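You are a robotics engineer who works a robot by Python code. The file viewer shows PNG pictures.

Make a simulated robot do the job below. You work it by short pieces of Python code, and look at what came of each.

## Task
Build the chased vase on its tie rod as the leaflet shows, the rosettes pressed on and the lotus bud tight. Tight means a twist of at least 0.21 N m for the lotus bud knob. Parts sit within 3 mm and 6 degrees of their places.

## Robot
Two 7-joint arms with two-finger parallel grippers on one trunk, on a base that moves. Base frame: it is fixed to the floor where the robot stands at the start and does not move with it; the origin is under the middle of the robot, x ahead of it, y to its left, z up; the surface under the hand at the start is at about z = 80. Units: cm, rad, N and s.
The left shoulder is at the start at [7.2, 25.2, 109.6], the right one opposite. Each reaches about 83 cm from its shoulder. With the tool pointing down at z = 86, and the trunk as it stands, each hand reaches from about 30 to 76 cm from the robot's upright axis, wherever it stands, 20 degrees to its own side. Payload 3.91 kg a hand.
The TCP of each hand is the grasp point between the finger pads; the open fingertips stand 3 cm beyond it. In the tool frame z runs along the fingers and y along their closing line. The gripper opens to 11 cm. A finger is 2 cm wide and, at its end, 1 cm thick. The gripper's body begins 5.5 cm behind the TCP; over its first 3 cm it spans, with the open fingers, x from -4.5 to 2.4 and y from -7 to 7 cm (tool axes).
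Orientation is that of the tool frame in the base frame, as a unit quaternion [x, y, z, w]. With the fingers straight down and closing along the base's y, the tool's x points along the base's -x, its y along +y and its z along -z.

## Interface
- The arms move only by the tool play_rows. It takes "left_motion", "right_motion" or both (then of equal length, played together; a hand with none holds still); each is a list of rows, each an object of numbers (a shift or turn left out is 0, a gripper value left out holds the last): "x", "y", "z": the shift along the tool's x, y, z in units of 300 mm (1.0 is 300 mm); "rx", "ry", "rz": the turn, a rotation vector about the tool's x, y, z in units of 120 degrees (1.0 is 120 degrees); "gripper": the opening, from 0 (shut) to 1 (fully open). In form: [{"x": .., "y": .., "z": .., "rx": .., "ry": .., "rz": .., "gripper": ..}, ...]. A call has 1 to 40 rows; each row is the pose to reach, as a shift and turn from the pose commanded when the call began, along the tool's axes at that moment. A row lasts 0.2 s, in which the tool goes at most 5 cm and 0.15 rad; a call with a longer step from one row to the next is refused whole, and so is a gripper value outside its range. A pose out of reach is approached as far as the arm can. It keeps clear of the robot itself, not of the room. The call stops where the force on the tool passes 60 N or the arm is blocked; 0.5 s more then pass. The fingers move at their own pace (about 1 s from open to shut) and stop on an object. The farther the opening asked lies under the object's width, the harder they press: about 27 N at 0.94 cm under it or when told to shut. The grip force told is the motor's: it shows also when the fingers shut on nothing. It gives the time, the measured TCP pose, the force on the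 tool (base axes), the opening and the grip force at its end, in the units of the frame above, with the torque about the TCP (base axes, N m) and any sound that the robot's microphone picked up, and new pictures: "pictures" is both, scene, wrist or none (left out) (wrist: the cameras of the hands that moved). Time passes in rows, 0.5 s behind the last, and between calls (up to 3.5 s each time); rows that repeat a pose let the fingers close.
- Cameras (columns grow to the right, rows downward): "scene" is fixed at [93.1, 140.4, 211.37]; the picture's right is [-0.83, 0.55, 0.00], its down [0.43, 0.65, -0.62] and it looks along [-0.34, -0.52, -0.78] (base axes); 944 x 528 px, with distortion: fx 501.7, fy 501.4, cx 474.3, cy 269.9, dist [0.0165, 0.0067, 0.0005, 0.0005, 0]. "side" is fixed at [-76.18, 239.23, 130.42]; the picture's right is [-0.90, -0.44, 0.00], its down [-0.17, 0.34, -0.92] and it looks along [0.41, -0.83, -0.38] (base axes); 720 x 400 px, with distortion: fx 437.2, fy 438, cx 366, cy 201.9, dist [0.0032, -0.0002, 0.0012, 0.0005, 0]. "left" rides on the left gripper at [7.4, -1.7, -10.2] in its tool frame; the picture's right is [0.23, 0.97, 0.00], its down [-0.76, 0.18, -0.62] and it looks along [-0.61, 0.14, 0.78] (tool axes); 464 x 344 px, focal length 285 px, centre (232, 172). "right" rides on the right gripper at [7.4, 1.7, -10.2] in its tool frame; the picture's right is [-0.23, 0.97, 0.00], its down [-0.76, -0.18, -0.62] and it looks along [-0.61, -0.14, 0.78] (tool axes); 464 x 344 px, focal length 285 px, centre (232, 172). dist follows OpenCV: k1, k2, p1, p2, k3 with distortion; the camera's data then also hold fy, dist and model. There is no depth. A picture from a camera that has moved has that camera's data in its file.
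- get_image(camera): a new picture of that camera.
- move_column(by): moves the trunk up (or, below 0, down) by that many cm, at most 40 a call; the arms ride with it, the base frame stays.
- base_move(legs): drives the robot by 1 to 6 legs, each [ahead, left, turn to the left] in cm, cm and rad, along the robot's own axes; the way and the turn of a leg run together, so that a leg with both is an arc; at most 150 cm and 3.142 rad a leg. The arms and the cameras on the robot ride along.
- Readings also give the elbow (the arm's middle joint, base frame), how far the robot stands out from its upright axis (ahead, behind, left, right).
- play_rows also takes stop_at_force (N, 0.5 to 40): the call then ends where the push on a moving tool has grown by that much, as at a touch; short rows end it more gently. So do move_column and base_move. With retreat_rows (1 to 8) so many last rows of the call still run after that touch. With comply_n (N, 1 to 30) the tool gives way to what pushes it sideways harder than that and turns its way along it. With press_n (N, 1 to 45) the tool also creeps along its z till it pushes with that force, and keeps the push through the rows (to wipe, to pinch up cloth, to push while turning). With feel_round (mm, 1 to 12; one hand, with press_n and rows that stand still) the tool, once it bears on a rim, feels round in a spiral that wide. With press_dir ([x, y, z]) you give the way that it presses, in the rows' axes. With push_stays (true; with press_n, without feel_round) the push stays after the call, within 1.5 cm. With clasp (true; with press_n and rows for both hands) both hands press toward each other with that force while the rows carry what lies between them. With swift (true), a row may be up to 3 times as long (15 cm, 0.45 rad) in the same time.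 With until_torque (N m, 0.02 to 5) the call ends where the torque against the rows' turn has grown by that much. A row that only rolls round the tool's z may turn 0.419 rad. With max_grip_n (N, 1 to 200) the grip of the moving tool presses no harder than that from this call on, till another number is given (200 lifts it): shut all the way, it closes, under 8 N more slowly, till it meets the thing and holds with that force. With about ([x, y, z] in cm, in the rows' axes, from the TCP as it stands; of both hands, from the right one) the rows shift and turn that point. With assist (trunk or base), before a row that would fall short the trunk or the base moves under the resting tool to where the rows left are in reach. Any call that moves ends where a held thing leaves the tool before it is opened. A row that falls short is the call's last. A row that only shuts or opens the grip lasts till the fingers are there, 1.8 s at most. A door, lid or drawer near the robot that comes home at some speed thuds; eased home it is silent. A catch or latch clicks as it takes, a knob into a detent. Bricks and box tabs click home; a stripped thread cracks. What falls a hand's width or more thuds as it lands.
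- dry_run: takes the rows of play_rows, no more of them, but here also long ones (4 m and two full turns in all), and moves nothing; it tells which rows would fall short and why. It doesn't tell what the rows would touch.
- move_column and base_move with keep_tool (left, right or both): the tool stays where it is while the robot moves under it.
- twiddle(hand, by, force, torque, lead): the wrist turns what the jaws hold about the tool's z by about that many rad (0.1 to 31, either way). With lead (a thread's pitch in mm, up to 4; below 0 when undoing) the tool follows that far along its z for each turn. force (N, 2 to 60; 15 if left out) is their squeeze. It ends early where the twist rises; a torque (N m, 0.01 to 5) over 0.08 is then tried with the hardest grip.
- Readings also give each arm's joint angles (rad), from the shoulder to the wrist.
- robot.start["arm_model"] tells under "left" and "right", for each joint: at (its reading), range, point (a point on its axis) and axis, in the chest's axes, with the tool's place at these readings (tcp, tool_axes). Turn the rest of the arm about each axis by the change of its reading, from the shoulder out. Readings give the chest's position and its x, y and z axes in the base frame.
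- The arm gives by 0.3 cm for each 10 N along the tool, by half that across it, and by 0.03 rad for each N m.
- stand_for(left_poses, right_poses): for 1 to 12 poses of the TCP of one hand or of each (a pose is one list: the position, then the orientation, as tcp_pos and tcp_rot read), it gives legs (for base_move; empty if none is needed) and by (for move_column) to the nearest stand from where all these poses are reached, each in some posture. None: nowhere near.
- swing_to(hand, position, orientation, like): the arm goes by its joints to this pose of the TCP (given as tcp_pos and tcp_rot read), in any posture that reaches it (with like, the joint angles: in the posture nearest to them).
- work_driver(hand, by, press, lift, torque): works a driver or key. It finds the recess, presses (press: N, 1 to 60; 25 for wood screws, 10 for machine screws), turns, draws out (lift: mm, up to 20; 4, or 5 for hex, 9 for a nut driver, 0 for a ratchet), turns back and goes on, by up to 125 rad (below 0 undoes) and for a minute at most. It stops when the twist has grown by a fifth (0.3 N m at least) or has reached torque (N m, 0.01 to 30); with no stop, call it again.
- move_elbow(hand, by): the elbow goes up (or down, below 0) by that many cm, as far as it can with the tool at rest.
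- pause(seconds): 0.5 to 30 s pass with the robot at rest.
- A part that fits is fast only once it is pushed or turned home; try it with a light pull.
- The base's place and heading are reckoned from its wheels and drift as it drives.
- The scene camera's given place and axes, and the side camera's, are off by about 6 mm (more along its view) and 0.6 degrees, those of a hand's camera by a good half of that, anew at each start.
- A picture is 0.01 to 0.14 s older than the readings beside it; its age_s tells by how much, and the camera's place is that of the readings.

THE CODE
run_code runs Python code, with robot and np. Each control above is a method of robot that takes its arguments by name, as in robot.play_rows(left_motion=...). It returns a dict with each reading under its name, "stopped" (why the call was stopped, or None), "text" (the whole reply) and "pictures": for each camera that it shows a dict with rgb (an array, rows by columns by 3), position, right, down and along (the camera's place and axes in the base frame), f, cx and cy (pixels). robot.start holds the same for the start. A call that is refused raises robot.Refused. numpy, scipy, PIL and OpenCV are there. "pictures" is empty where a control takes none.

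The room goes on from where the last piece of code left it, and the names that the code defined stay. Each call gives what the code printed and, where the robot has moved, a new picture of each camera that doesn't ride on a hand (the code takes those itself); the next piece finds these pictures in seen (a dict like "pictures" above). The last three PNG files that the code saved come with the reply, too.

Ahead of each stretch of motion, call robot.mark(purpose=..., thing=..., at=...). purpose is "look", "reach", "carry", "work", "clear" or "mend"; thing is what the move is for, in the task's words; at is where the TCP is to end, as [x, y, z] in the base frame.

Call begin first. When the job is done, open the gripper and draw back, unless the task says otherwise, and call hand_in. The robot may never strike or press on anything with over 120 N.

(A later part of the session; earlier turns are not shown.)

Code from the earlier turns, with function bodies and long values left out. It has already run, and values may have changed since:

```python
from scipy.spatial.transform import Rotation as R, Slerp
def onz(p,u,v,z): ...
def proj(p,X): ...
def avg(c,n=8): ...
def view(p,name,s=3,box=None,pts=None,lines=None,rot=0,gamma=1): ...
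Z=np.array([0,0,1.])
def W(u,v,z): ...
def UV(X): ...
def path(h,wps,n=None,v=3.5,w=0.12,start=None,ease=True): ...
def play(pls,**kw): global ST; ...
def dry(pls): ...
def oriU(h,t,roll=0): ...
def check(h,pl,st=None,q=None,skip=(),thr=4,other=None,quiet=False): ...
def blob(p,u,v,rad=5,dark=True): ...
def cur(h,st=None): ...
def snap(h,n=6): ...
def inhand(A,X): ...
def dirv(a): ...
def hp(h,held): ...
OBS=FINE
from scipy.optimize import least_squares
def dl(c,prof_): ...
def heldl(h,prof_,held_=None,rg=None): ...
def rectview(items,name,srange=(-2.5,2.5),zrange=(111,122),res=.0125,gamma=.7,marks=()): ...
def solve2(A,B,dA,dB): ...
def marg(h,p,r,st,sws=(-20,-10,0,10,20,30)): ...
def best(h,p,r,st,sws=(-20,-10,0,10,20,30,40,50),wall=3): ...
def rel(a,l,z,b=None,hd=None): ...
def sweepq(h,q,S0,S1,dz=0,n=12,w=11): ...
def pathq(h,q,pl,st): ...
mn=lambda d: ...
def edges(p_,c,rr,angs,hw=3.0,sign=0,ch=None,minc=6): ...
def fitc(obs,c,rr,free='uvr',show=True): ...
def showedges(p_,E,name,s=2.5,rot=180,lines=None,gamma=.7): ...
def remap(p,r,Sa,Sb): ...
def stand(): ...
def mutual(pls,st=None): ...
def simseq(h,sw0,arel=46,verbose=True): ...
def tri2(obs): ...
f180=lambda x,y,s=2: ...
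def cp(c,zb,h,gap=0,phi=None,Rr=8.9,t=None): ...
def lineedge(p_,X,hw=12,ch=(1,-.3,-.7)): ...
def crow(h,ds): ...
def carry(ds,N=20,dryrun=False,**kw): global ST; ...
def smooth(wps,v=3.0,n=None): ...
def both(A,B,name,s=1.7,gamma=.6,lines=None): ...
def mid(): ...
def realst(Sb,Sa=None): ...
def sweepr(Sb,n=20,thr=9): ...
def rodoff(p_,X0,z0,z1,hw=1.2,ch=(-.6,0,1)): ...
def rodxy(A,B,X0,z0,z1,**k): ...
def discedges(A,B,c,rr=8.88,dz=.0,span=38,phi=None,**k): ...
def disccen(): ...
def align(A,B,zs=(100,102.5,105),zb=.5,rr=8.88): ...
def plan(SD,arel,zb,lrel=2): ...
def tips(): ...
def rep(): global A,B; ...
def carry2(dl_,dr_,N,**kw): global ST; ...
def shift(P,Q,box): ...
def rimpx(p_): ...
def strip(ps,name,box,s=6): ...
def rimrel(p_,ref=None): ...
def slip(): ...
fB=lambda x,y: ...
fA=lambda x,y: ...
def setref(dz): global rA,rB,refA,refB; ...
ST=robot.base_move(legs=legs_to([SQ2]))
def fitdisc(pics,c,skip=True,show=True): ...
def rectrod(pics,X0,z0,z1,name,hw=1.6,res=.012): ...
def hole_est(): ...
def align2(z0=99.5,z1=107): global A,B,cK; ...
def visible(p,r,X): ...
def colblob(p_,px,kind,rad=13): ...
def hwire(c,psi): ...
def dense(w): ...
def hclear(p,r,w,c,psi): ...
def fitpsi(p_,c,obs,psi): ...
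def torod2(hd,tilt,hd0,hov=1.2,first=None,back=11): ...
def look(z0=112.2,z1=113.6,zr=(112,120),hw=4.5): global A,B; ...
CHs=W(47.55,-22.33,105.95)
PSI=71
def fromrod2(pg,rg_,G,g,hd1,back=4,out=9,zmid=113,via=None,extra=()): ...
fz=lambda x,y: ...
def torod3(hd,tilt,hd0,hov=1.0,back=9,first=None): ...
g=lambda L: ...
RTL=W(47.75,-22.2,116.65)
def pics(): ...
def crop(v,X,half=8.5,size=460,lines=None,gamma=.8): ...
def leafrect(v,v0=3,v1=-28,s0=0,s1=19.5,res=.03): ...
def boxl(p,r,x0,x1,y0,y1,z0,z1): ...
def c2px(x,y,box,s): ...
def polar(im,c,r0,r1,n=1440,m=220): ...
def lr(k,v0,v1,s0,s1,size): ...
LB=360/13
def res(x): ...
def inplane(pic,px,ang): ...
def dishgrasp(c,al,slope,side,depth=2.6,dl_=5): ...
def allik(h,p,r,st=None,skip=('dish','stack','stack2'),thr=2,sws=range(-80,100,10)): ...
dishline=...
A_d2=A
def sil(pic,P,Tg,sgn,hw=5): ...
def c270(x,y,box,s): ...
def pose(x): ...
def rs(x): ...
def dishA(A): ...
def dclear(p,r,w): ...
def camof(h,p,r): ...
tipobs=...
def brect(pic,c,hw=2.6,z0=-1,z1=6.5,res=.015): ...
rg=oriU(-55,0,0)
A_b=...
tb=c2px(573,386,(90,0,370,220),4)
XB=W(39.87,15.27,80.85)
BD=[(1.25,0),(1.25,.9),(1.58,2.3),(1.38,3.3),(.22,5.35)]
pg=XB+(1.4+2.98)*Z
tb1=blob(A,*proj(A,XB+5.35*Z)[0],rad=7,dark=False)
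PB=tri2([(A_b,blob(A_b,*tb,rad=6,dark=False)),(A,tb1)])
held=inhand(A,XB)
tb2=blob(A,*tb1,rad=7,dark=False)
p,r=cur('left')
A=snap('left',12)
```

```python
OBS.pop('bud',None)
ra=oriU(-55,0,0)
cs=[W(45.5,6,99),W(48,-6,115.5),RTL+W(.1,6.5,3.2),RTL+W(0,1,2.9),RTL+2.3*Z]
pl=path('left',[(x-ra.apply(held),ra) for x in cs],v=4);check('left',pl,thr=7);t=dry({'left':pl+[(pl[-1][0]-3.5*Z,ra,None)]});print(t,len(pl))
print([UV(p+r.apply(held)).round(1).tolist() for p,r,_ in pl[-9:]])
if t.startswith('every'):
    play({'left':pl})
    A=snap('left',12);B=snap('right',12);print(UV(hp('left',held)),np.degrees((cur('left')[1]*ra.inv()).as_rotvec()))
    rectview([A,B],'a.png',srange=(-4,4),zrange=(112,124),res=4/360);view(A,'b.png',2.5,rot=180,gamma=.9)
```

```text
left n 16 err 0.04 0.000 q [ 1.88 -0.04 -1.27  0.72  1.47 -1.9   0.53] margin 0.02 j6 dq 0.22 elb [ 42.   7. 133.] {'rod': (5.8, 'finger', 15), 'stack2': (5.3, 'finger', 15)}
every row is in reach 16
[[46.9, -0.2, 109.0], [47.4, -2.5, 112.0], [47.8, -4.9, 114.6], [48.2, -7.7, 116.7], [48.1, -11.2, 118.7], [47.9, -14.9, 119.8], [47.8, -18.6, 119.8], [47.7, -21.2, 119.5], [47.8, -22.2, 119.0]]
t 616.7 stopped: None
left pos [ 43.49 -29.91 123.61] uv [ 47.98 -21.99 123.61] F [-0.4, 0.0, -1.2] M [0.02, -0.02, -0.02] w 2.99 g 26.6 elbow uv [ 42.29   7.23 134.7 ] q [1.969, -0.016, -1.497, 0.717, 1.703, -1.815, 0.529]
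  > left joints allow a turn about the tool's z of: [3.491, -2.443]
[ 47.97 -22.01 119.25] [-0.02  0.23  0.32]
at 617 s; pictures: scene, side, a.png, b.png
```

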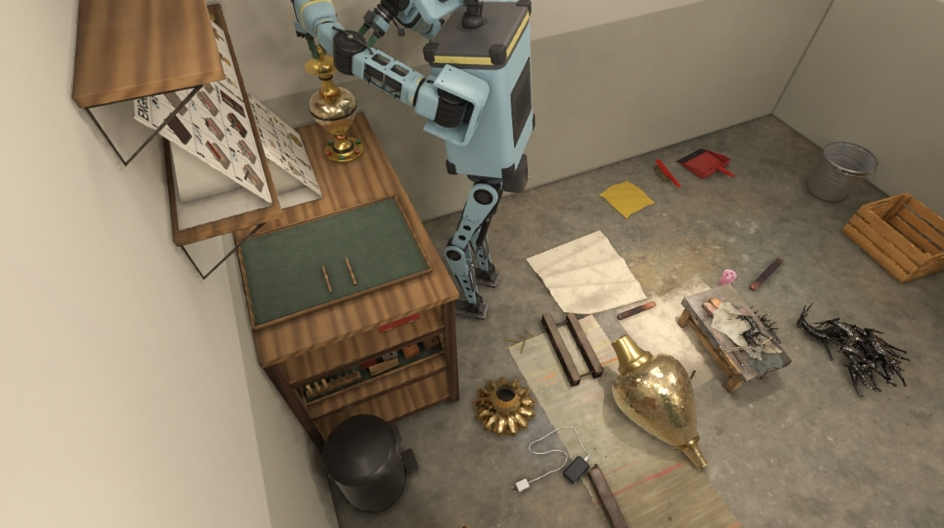

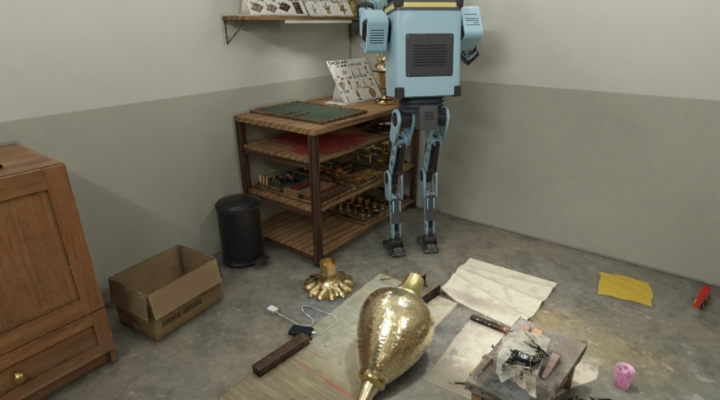

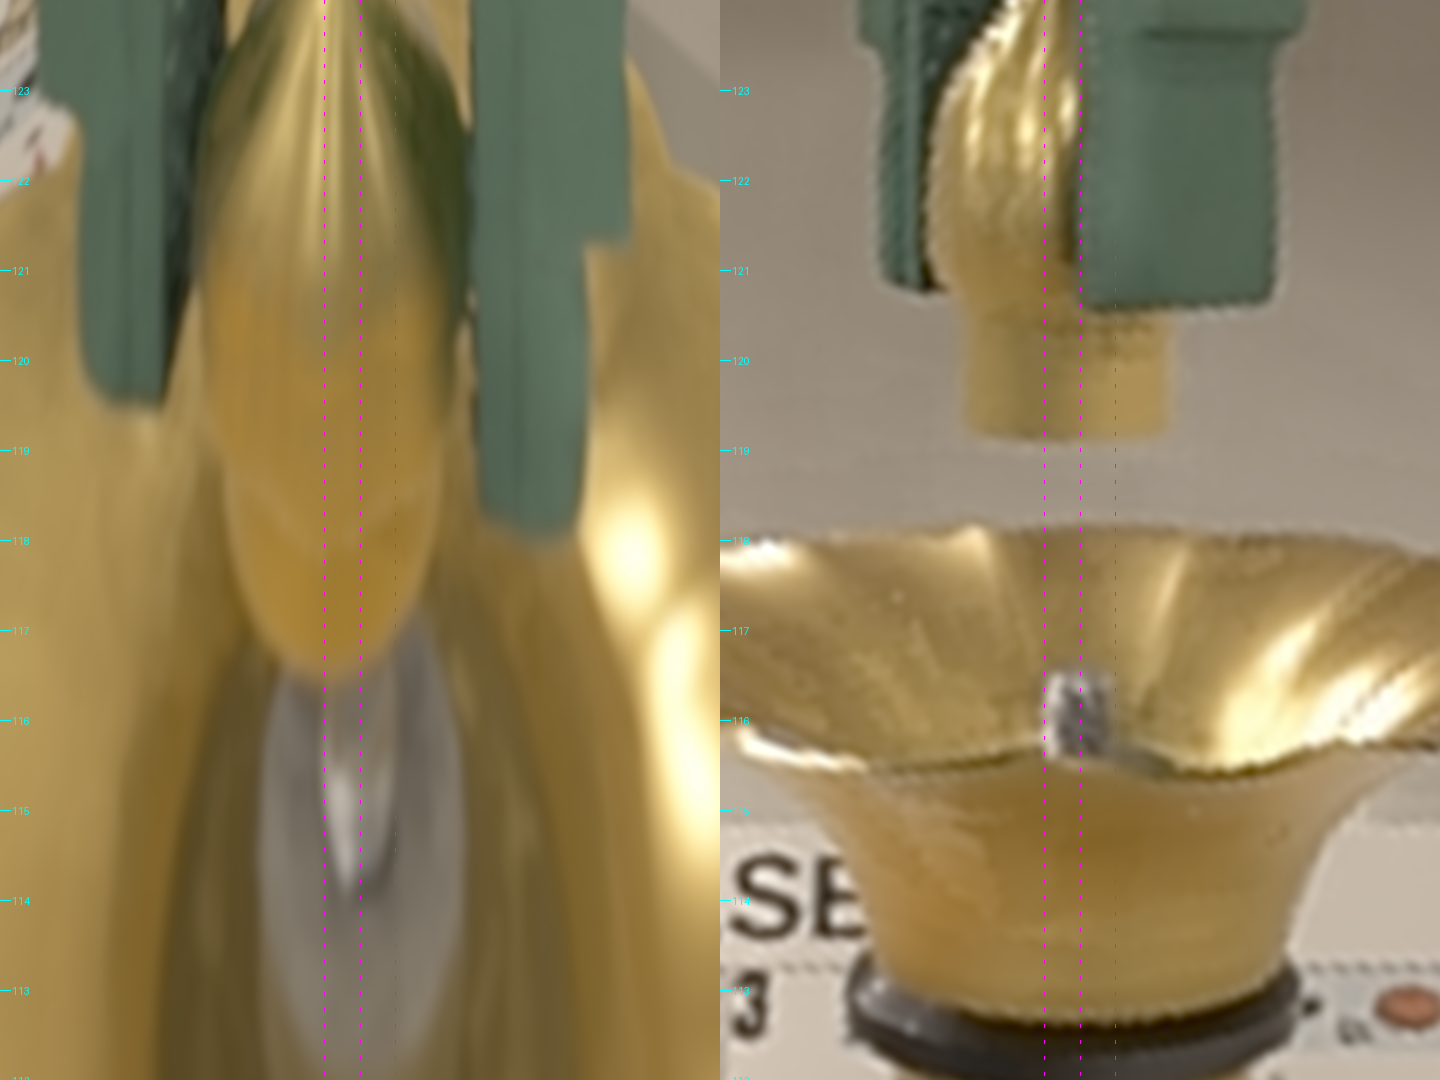

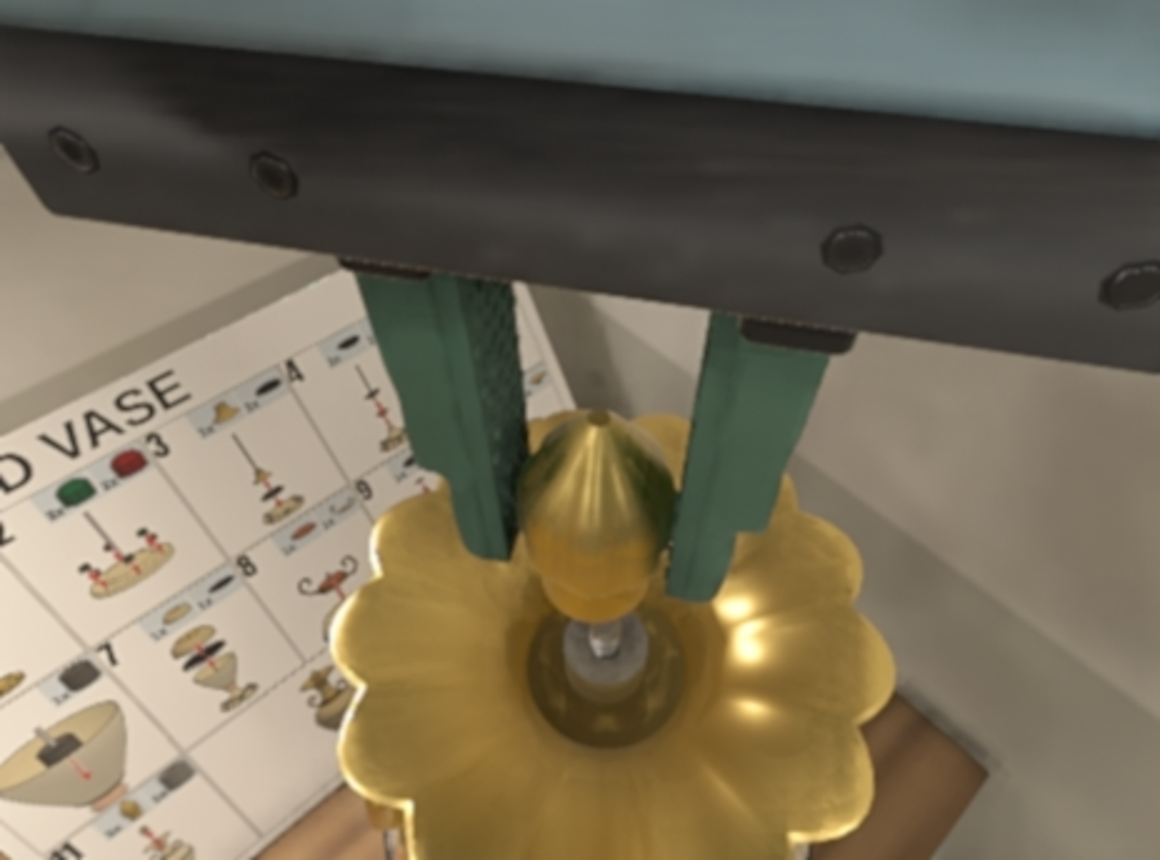

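```python
p,r=cur('left');d=solve2(A,B,.295,.12);print(UV(d))
play({'left':path('left',[(p+d-1*Z,ra),(p+d-2.25*Z,ra)],v=1)})
A=snap('left',12);B=snap('right',12);print(UV(hp('left',held)),np.degrees((cur('left')[1]*ra.inv()).as_rotvec()))
rectview([A,B],'a.png',srange=(-3,3),zrange=(109.5,119.5),res=3/360)
```

```text
[-0.3  -0.12  0.  ]
t 617.9 stopped: None
left pos [ 43.35 -29.99 121.37] uv [ 47.86 -22.09 121.37] F [0.7, -0.1, -0.4] M [0.0, -0.02, 0.01] w 2.99 g 26.6 elbow uv [ 43.49   8.07 133.62] q [1.929, 0.009, -1.499, 0.787, 1.686, -1.78, 0.559]
  > left joints allow a turn about the tool's z of: [3.491, -2.443]
[ 47.87 -22.16 116.98] [-0.15  0.27 -0.02]
at 618 s; pictures: scene, side, a.png
```

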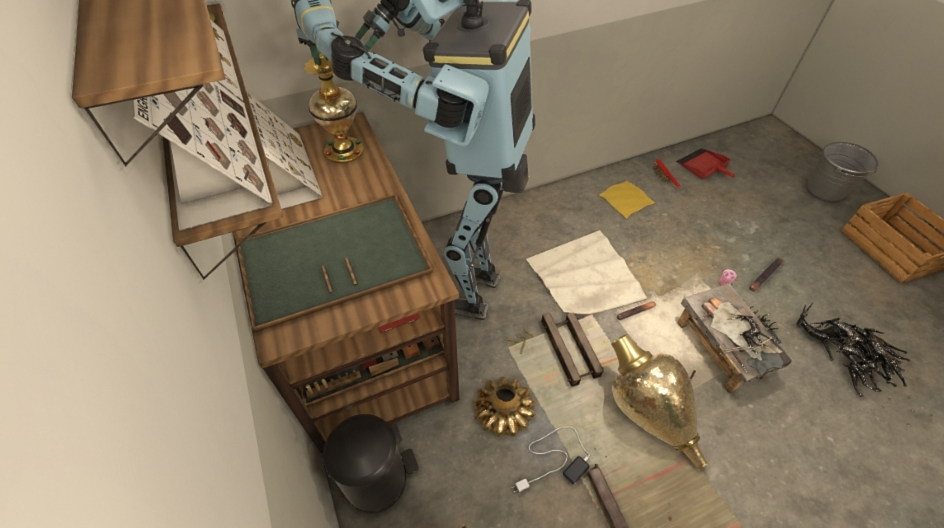

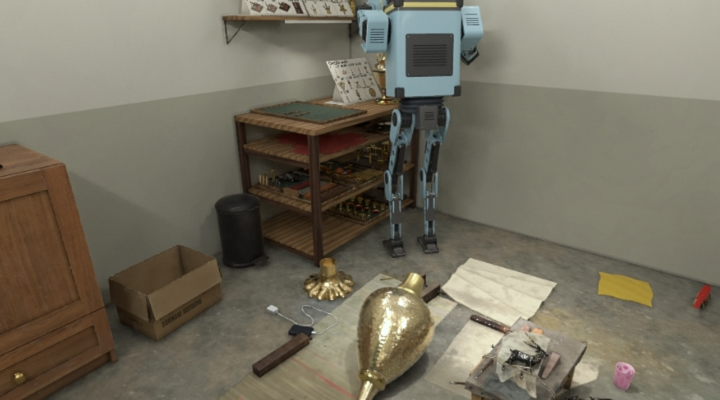

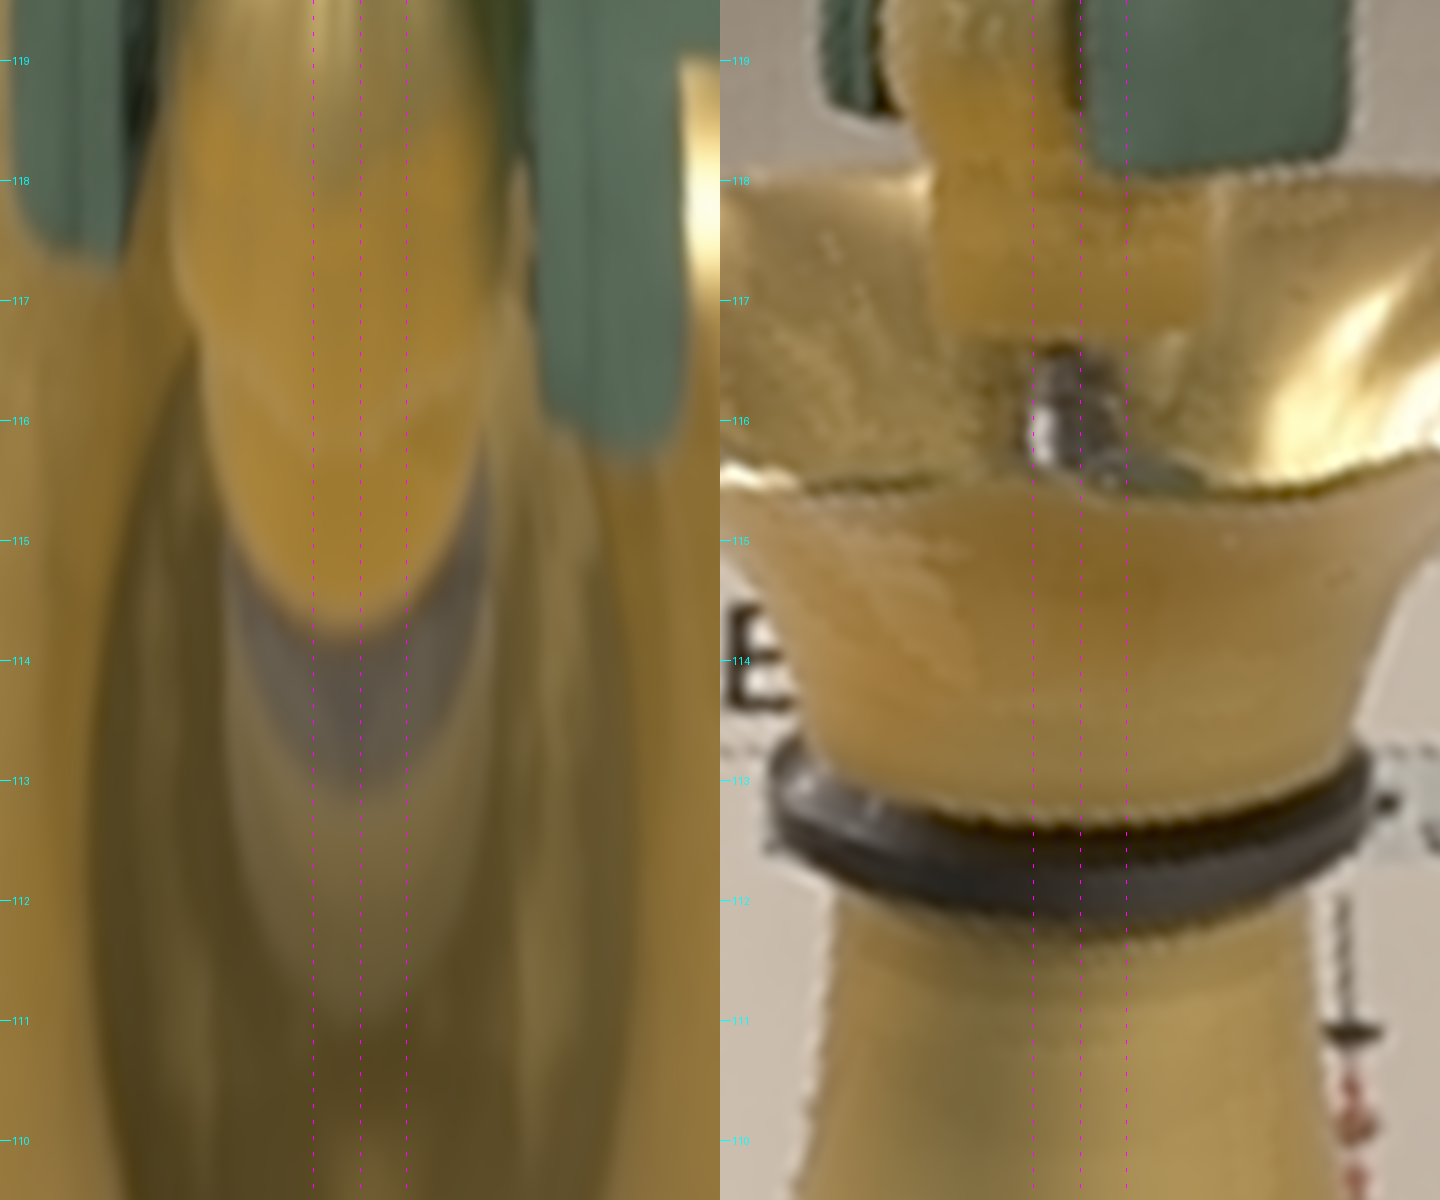

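```python
p,r=cur('left');d=solve2(A,B,.085,0);print(UV(d))
play({'left':[(p+d-z*Z,r,None) for z in(.08,.16,.25,.35,.45,.55,.65,.75,.85,.95,1.05,1.15,1.25)]},stop_at_force=2.5)
A=snap('left',12);B=snap('right',12);print(UV(hp('left',held)),np.degrees((cur('left')[1]*ra.inv()).as_rotvec()))
rectview([A,B],'a.png',srange=(-3,3),zrange=(111.5,119.5),res=3/360)
```

```text
[-0.12  0.    0.  ]
t 620.7 stopped: stopped in row 12 (left hand): the force on the tool changed by as much as was asked; the commanded pose now lies on the row's line, as far along as the tool got
left pos [ 43.29 -30.03 120.37] uv [ 47.81 -22.14 120.37] F [0.8, -0.5, -2.4] M [-0.07, -0.06, 0.03] w 2.99 g 26.7 elbow uv [ 43.61   7.77 133.47] q [1.925, 0.019, -1.532, 0.812, 1.707, -1.752, 0.572]
  > left joints allow a turn about the tool's z of: [3.491, -2.443]
  > stopped in row 12 (left hand): the force on the tool changed by as much as was asked; the commanded pose now lies on the row's line, as far along as the tool got
[ 47.77 -22.16 115.95] [-0.14  0.1  -0.02]
at 621 s; pictures: scene, side, a.png
```

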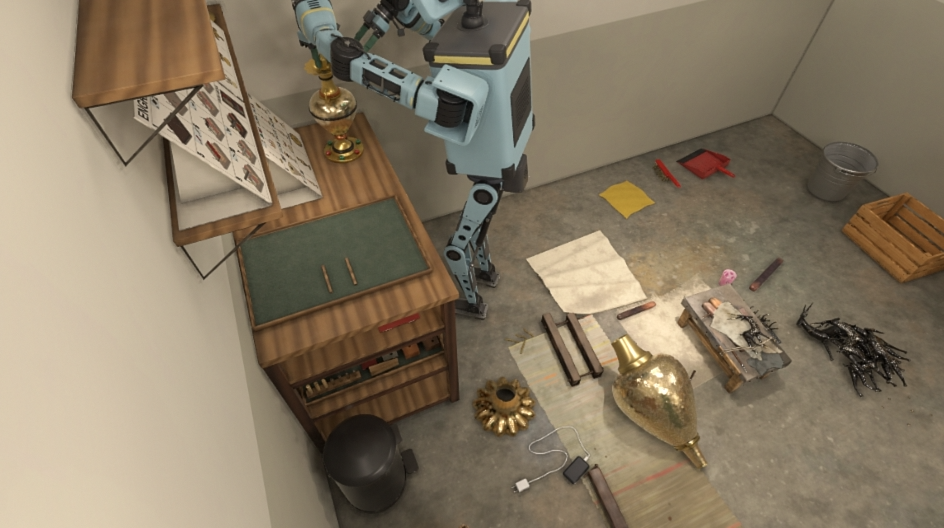

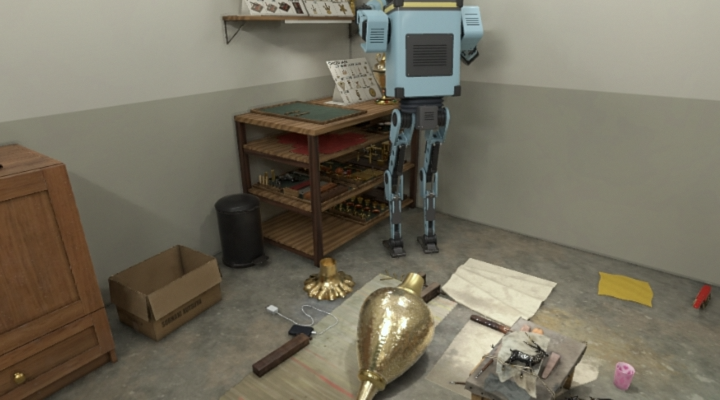

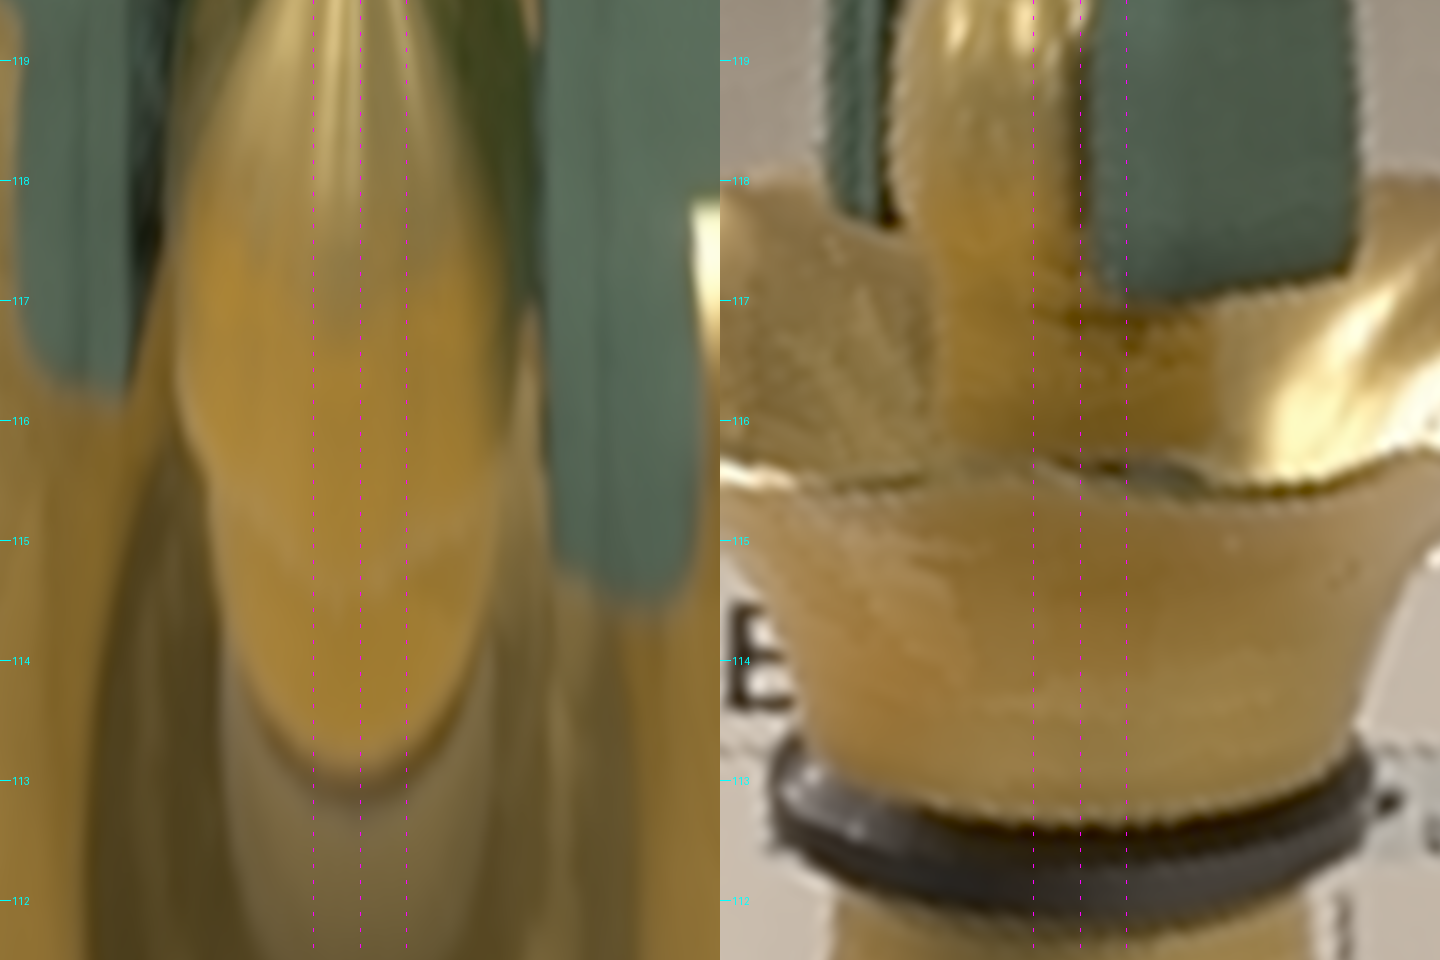

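```python
A_t0=A;B_t0=B;S_t0=avg('scene',10)
p,r=cur('left')
robot.mark(purpose='work',thing='lotus bud knob',at=(p-.5*Z).tolist())
angs=np.cumsum([.12,.25,.33,.36,.36,.36,.36,.36,.3,.2])
play({'left':[(p,r*R.from_euler('z',a),None) for a in angs]},press_n=3,until_torque=0.12)
print(ST['text'][:900])
A=snap('left',10);B=snap('right',10);print(UV(hp('left',held)))
rectview([B_t0,B],'a.png',srange=(-9,9),zrange=(106,122),res=9/360);view(A,'b.png',2,rot=180,gamma=.9)
```

```text
t 623.3 stopped: None
left pos [ 43.27 -30.   120.38] uv [ 47.78 -22.11 120.38] F [2.2, -2.1, 1.5] M [-0.07, 0.0, 0.01] w 2.99 g 26.5 elbow uv [ 43.69   7.38 131.53] q [1.855, 0.009, -1.365, 0.812, 1.539, -1.826, -2.419]
  > left joints allow a turn about the tool's z of: [0.524, -5.411]
time: 623.3
left_tcp_pos: [43.27, -30.0, 120.38]
left_tcp_rot: [0.881, -0.473, 0.003, 0.0]
left_ft_force: [2.2, -2.1, 1.5]
left_moment: [-0.07, 0.0, 0.01]
left_gripper_width: 2.99
left_grasp_force: 26.5
left_joint angles: [1.855, 0.009, -1.365, 0.812, 1.539, -1.826, -2.419]
left_elbow: [44.31, -0.24, 131.53]
right_tcp_pos: [27.44, -28.76, 121.88]
right_tcp_rot: [0.101, 0.893, 0.044, 0.437]
right_ft_force: [0.0, 0.1, 0.5]
right_moment: [-0.02, 0.0, 0.0]
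right_gripper_width: 10.98
right_grasp_force: 0.1
right_joint angles: [1.122, 0.51, -0.578, 2.135, 1.091, -1.518, 0.497]
right_elbow: [-8.45, -34.22, 111.53]
left joints allow a turn about the tool's z of: [0.524, -5.411]
trunk travel left (down, up): [-51.2, 0.2]
robot x, y, heading: [5.85, 11.39, -0.891]
stands out: [66.0, 28.0, 31.1, 47.6]
chest position: [4.94, 12.76, 126.14]
chest axes: [[0.6203, -0.7737, -0.1286], [0.7802, 0.6255, -0
[ 47.8  -22.2  115.94]
at 623 s; pictures: scene, side, a.png, b.png
```

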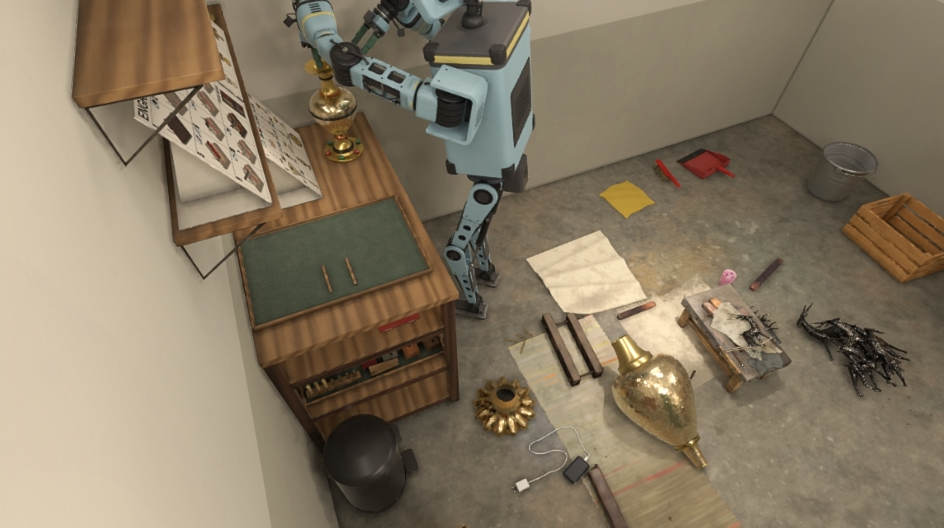

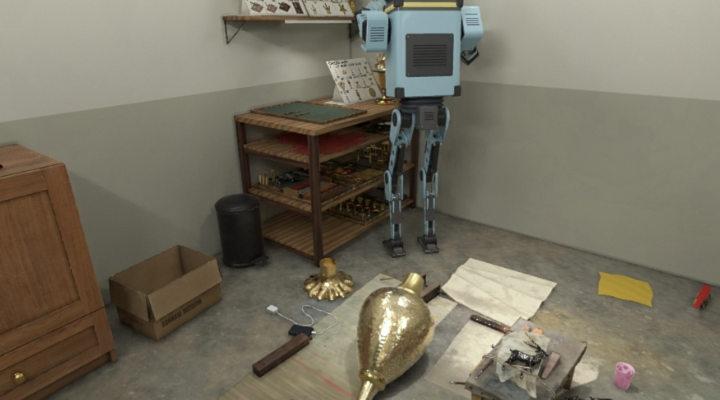

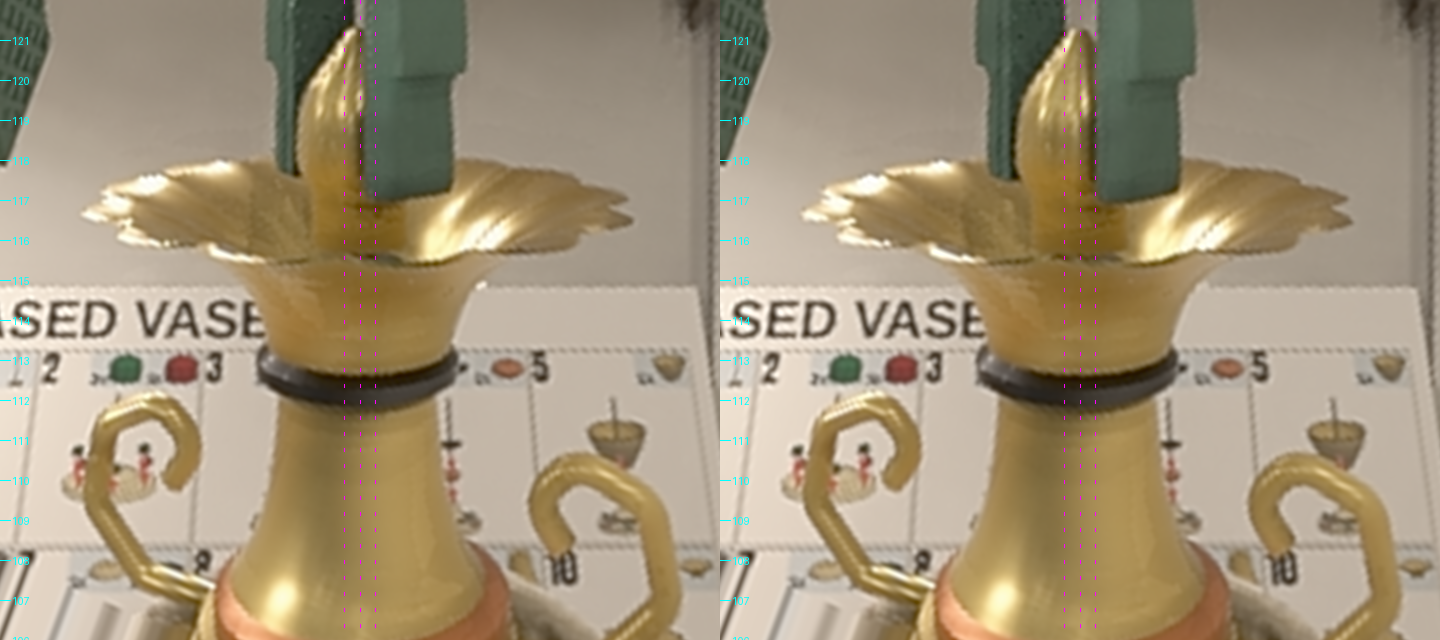

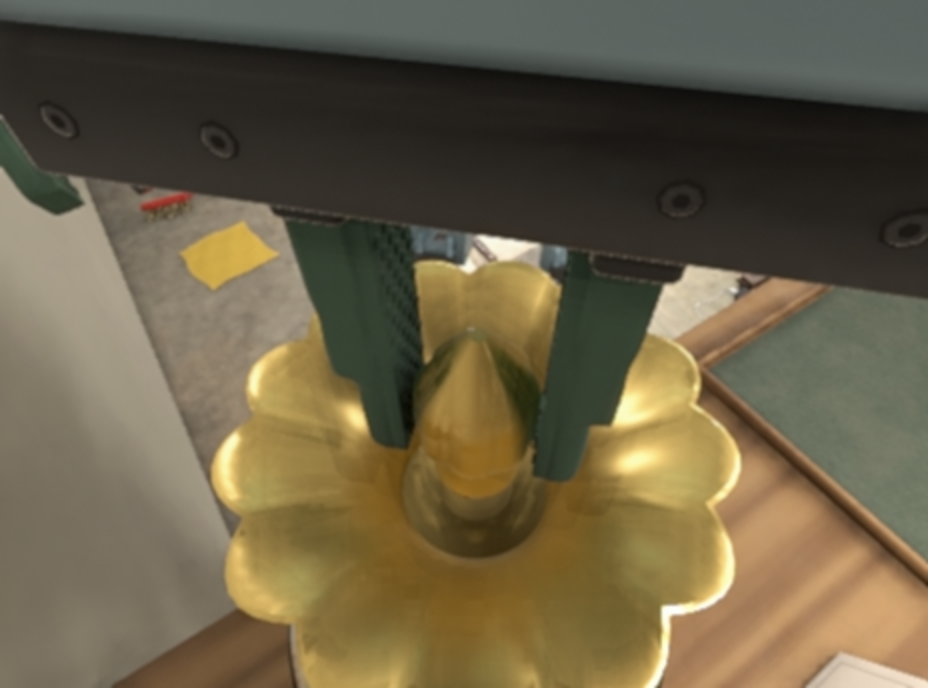

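```python
def dishyaw(pic,pts,z=117.0):
    P=np.array([UV(onz(pic,*q,z))[:2] for q in pts]);f=least_squares(lambda x:np.linalg.norm(P-x[:2],axis=1)-x[2],[47.76,-22.2,6.1]);a=np.degrees(np.arctan2(*(P-f.x[:2]).T[::-1]))
    e=(a+LB/2-161+LB/2)%LB-LB/2;print('centre,r',f.x,'tip error vs 161',e.round(1),e.mean().round(1))
dishyaw(A,[f180(*q) for q in[(248,410),(240,520),(290,622),(668,612),(710,503),(697,403),(470,272)]])
print(PSI,UV(CHs))
view(B,'a.png',4,box=(90,0,330,130),rot=180,gamma=.8,lines=list(hwire(CHs,71))+dishline(W(47.76,-22.2,113.45),161+LB/2))
# rosettes in A_d2
bx=(100,0,340,230)
P=[onz(A_d2,*c270(*q,bx,4),82.3) for q in[(135,163),(215,168),(347,155),(374,137)]];print([UV(x).round(1).tolist() for x in P])
obs_=[c270(*q,bx,4) for q in[(135,163),(215,168),(347,155),(374,137),(170,147)]]
f=least_squares(lambda x:np.r_[(proj(A_d2,np.array([W(x[0],x[1],x[2])+x[3]*dirv(x[4]+k) for k in(-60,0,60,120,-120)]))-obs_).ravel(),(x[1]+22.2)*3],[47.7,-22.2,82.3,7,71]);print(f.x,f.fun.round(1))
```

```text
centre,r [ 47.61 -22.22   6.07] tip error vs 161 [-0.8  1.1 -0.1  1.2  1.2  0.6 -0.5] 0.4
71 [ 47.55 -22.33 105.95]
[[53.9, -18.1, 82.3], [49.9, -14.1, 82.3], [43.6, -14.5, 82.3], [41.5, -20.1, 82.3]]
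[ 47.67 -22.2   81.92   6.72  71.47] [ 0.1  0.9  0.6 -0.5  0.  -0.1 -0.3  0.5 -0.6 -0.8  0. ]
at 623 s; pictures: a.png
```

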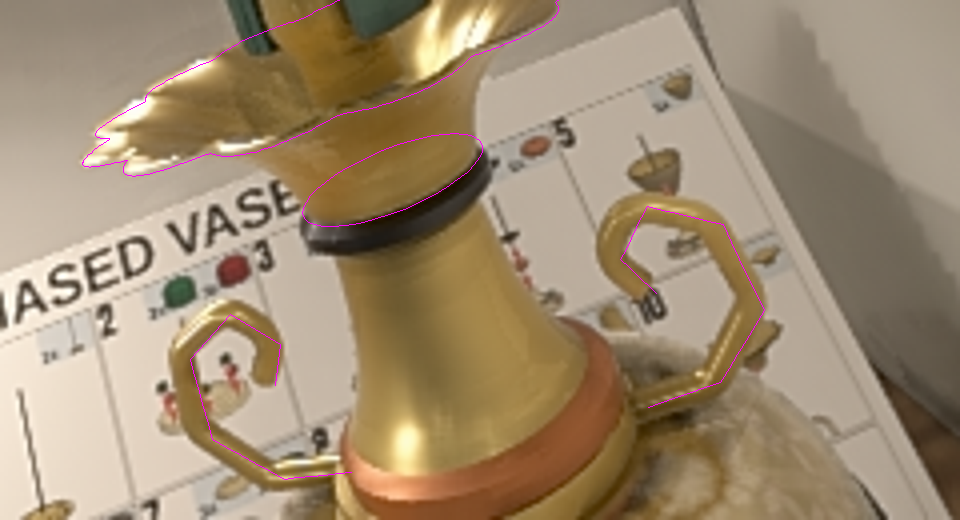

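```python
ST=robot.twiddle(hand='left',by=31,force=15,torque=0.07,lead=1.25)
print(ST['text'])
A=snap('left',10);B=snap('right',10);print(UV(hp('left',held)))
rectview([B_t0,B],'a.png',srange=(-9,9),zrange=(106,122),res=9/360);view(A,'b.png',2,rot=180,gamma=.9)
```

```text
time: 690.5
left_tcp_pos: [43.17, -30.1, 120.02]
left_tcp_rot: [0.833, -0.554, 0.004, -0.005]
left_ft_force: [-0.2, -0.4, 0.4]
left_mean force: [0.41, 0.01, 0.15]
left_moment: [0.02, 0.01, -0.02]
left_gripper_width: 4.63
left_grasp_force: 0.0
left_joint angles: [1.705, -0.054, -0.995, 0.81, 1.143, -1.986, -2.649]
left_elbow: [43.2, -1.24, 127.9]
right_tcp_pos: [27.41, -28.74, 121.89]
right_tcp_rot: [0.101, 0.893, 0.044, 0.437]
right_ft_force: [0.0, -0.6, 0.2]
right_mean force: [-0.15, 0.04, 0.13]
right_moment: [-0.01, -0.02, 0.0]
right_gripper_width: 10.98
right_grasp_force: 0.1
right_joint angles: [1.119, 0.51, -0.579, 2.133, 1.089, -1.517, 0.496]
right_elbow: [-8.45, -34.22, 111.53]
trunk travel left (down, up): [-51.2, 0.2]
robot x, y, heading: [5.85, 11.39, -0.891]
stands out: [65.9, 28.0, 31.5, 47.6]
chest position: [4.96, 12.84, 126.23]
chest axes: [[0.6206, -0.774, -0.1257], [0.7802, 0.6255, 0.0], [0.0786, -0.0981, 0.9921]]
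stops so far: 2
fingers rolled: 19.024
strokes: 7
[ 47.71 -22.22 115.56]
at 691 s; pictures: scene, side, a.png, b.png
```

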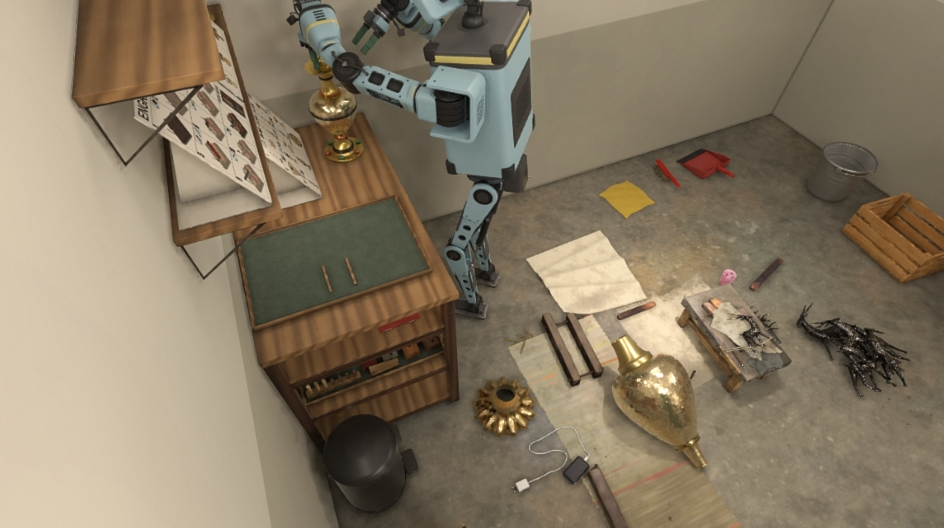

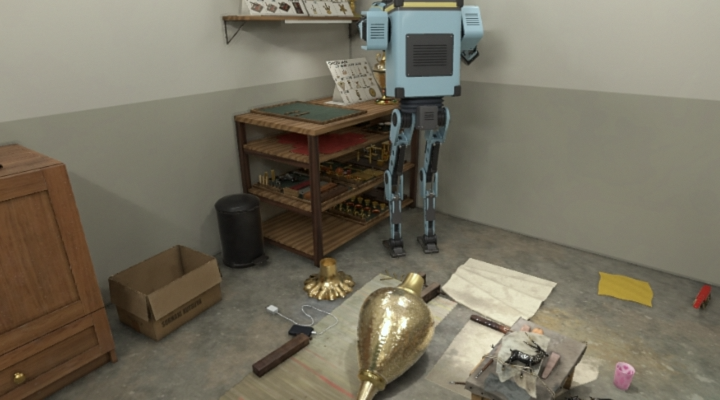

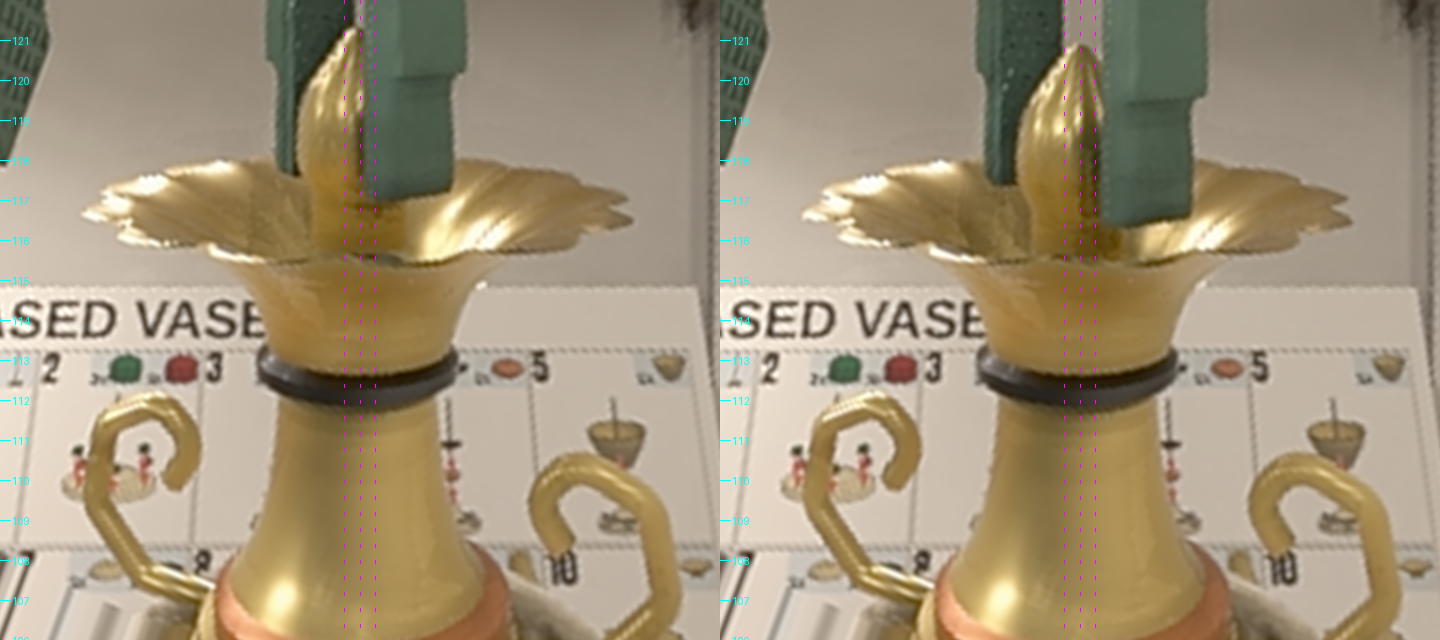

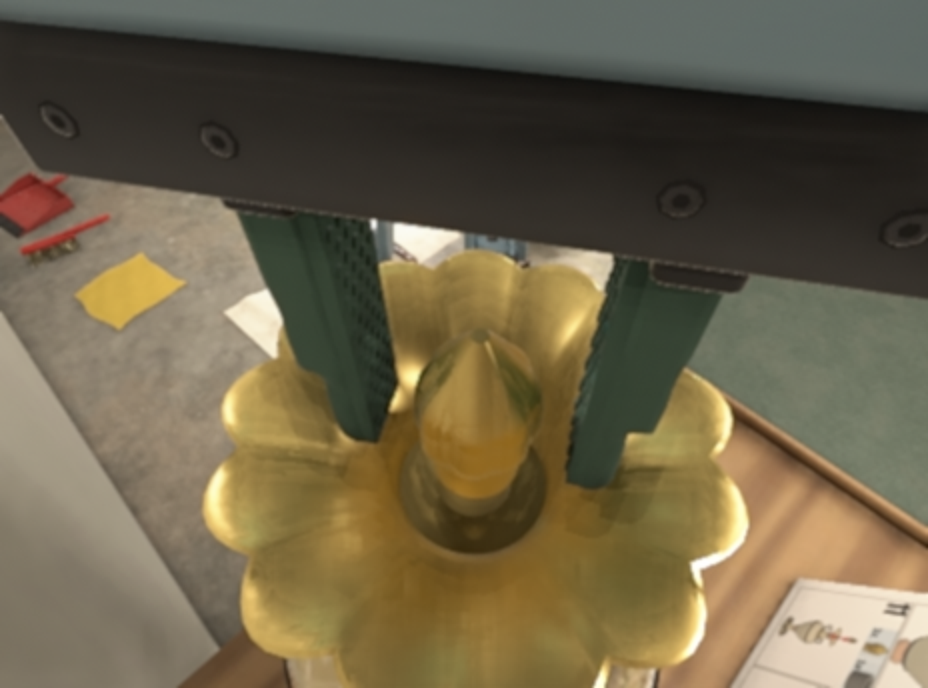

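```python
print(ST['stopped'])
ST=robot.twiddle(hand='left',by=16,force=15,torque=0.07,lead=1.25)
print(ST['stopped']);print('\n'.join(l for l in ST['text'].split('\n') if not l.startswith(('right','chest','stands','robot','trunk'))))
A=snap('left',10);B=snap('right',10);print(UV(hp('left',held)))
rectview([B_t0,B],'a.png',srange=(-9,9),zrange=(106,122),res=9/360);view(A,'b.png',2,rot=180,gamma=.9)
```

```text
None
the twist at the wrist rose to the torque asked for
time: 714.1
left_tcp_pos: [43.14, -30.04, 119.88]
left_tcp_rot: [0.941, 0.34, 0.009, -0.001]
left_ft_force: [-0.9, 0.3, 0.9]
left_mean force: [-0.32, -0.21, 0.12]
left_moment: [0.01, 0.03, 0.03]
left_gripper_width: 4.7
left_grasp_force: 0.1
left_joint angles: [1.681, -0.073, -0.923, 0.806, 1.058, -2.018, -0.799]
left_elbow: [42.9, -1.65, 127.18]
stops so far: 2
fingers rolled: 1.937
strokes: 3
stopped: the twist at the wrist rose to the torque asked for
[ 47.79 -22.1  115.51]
at 714 s; pictures: scene, side, a.png, b.png
```

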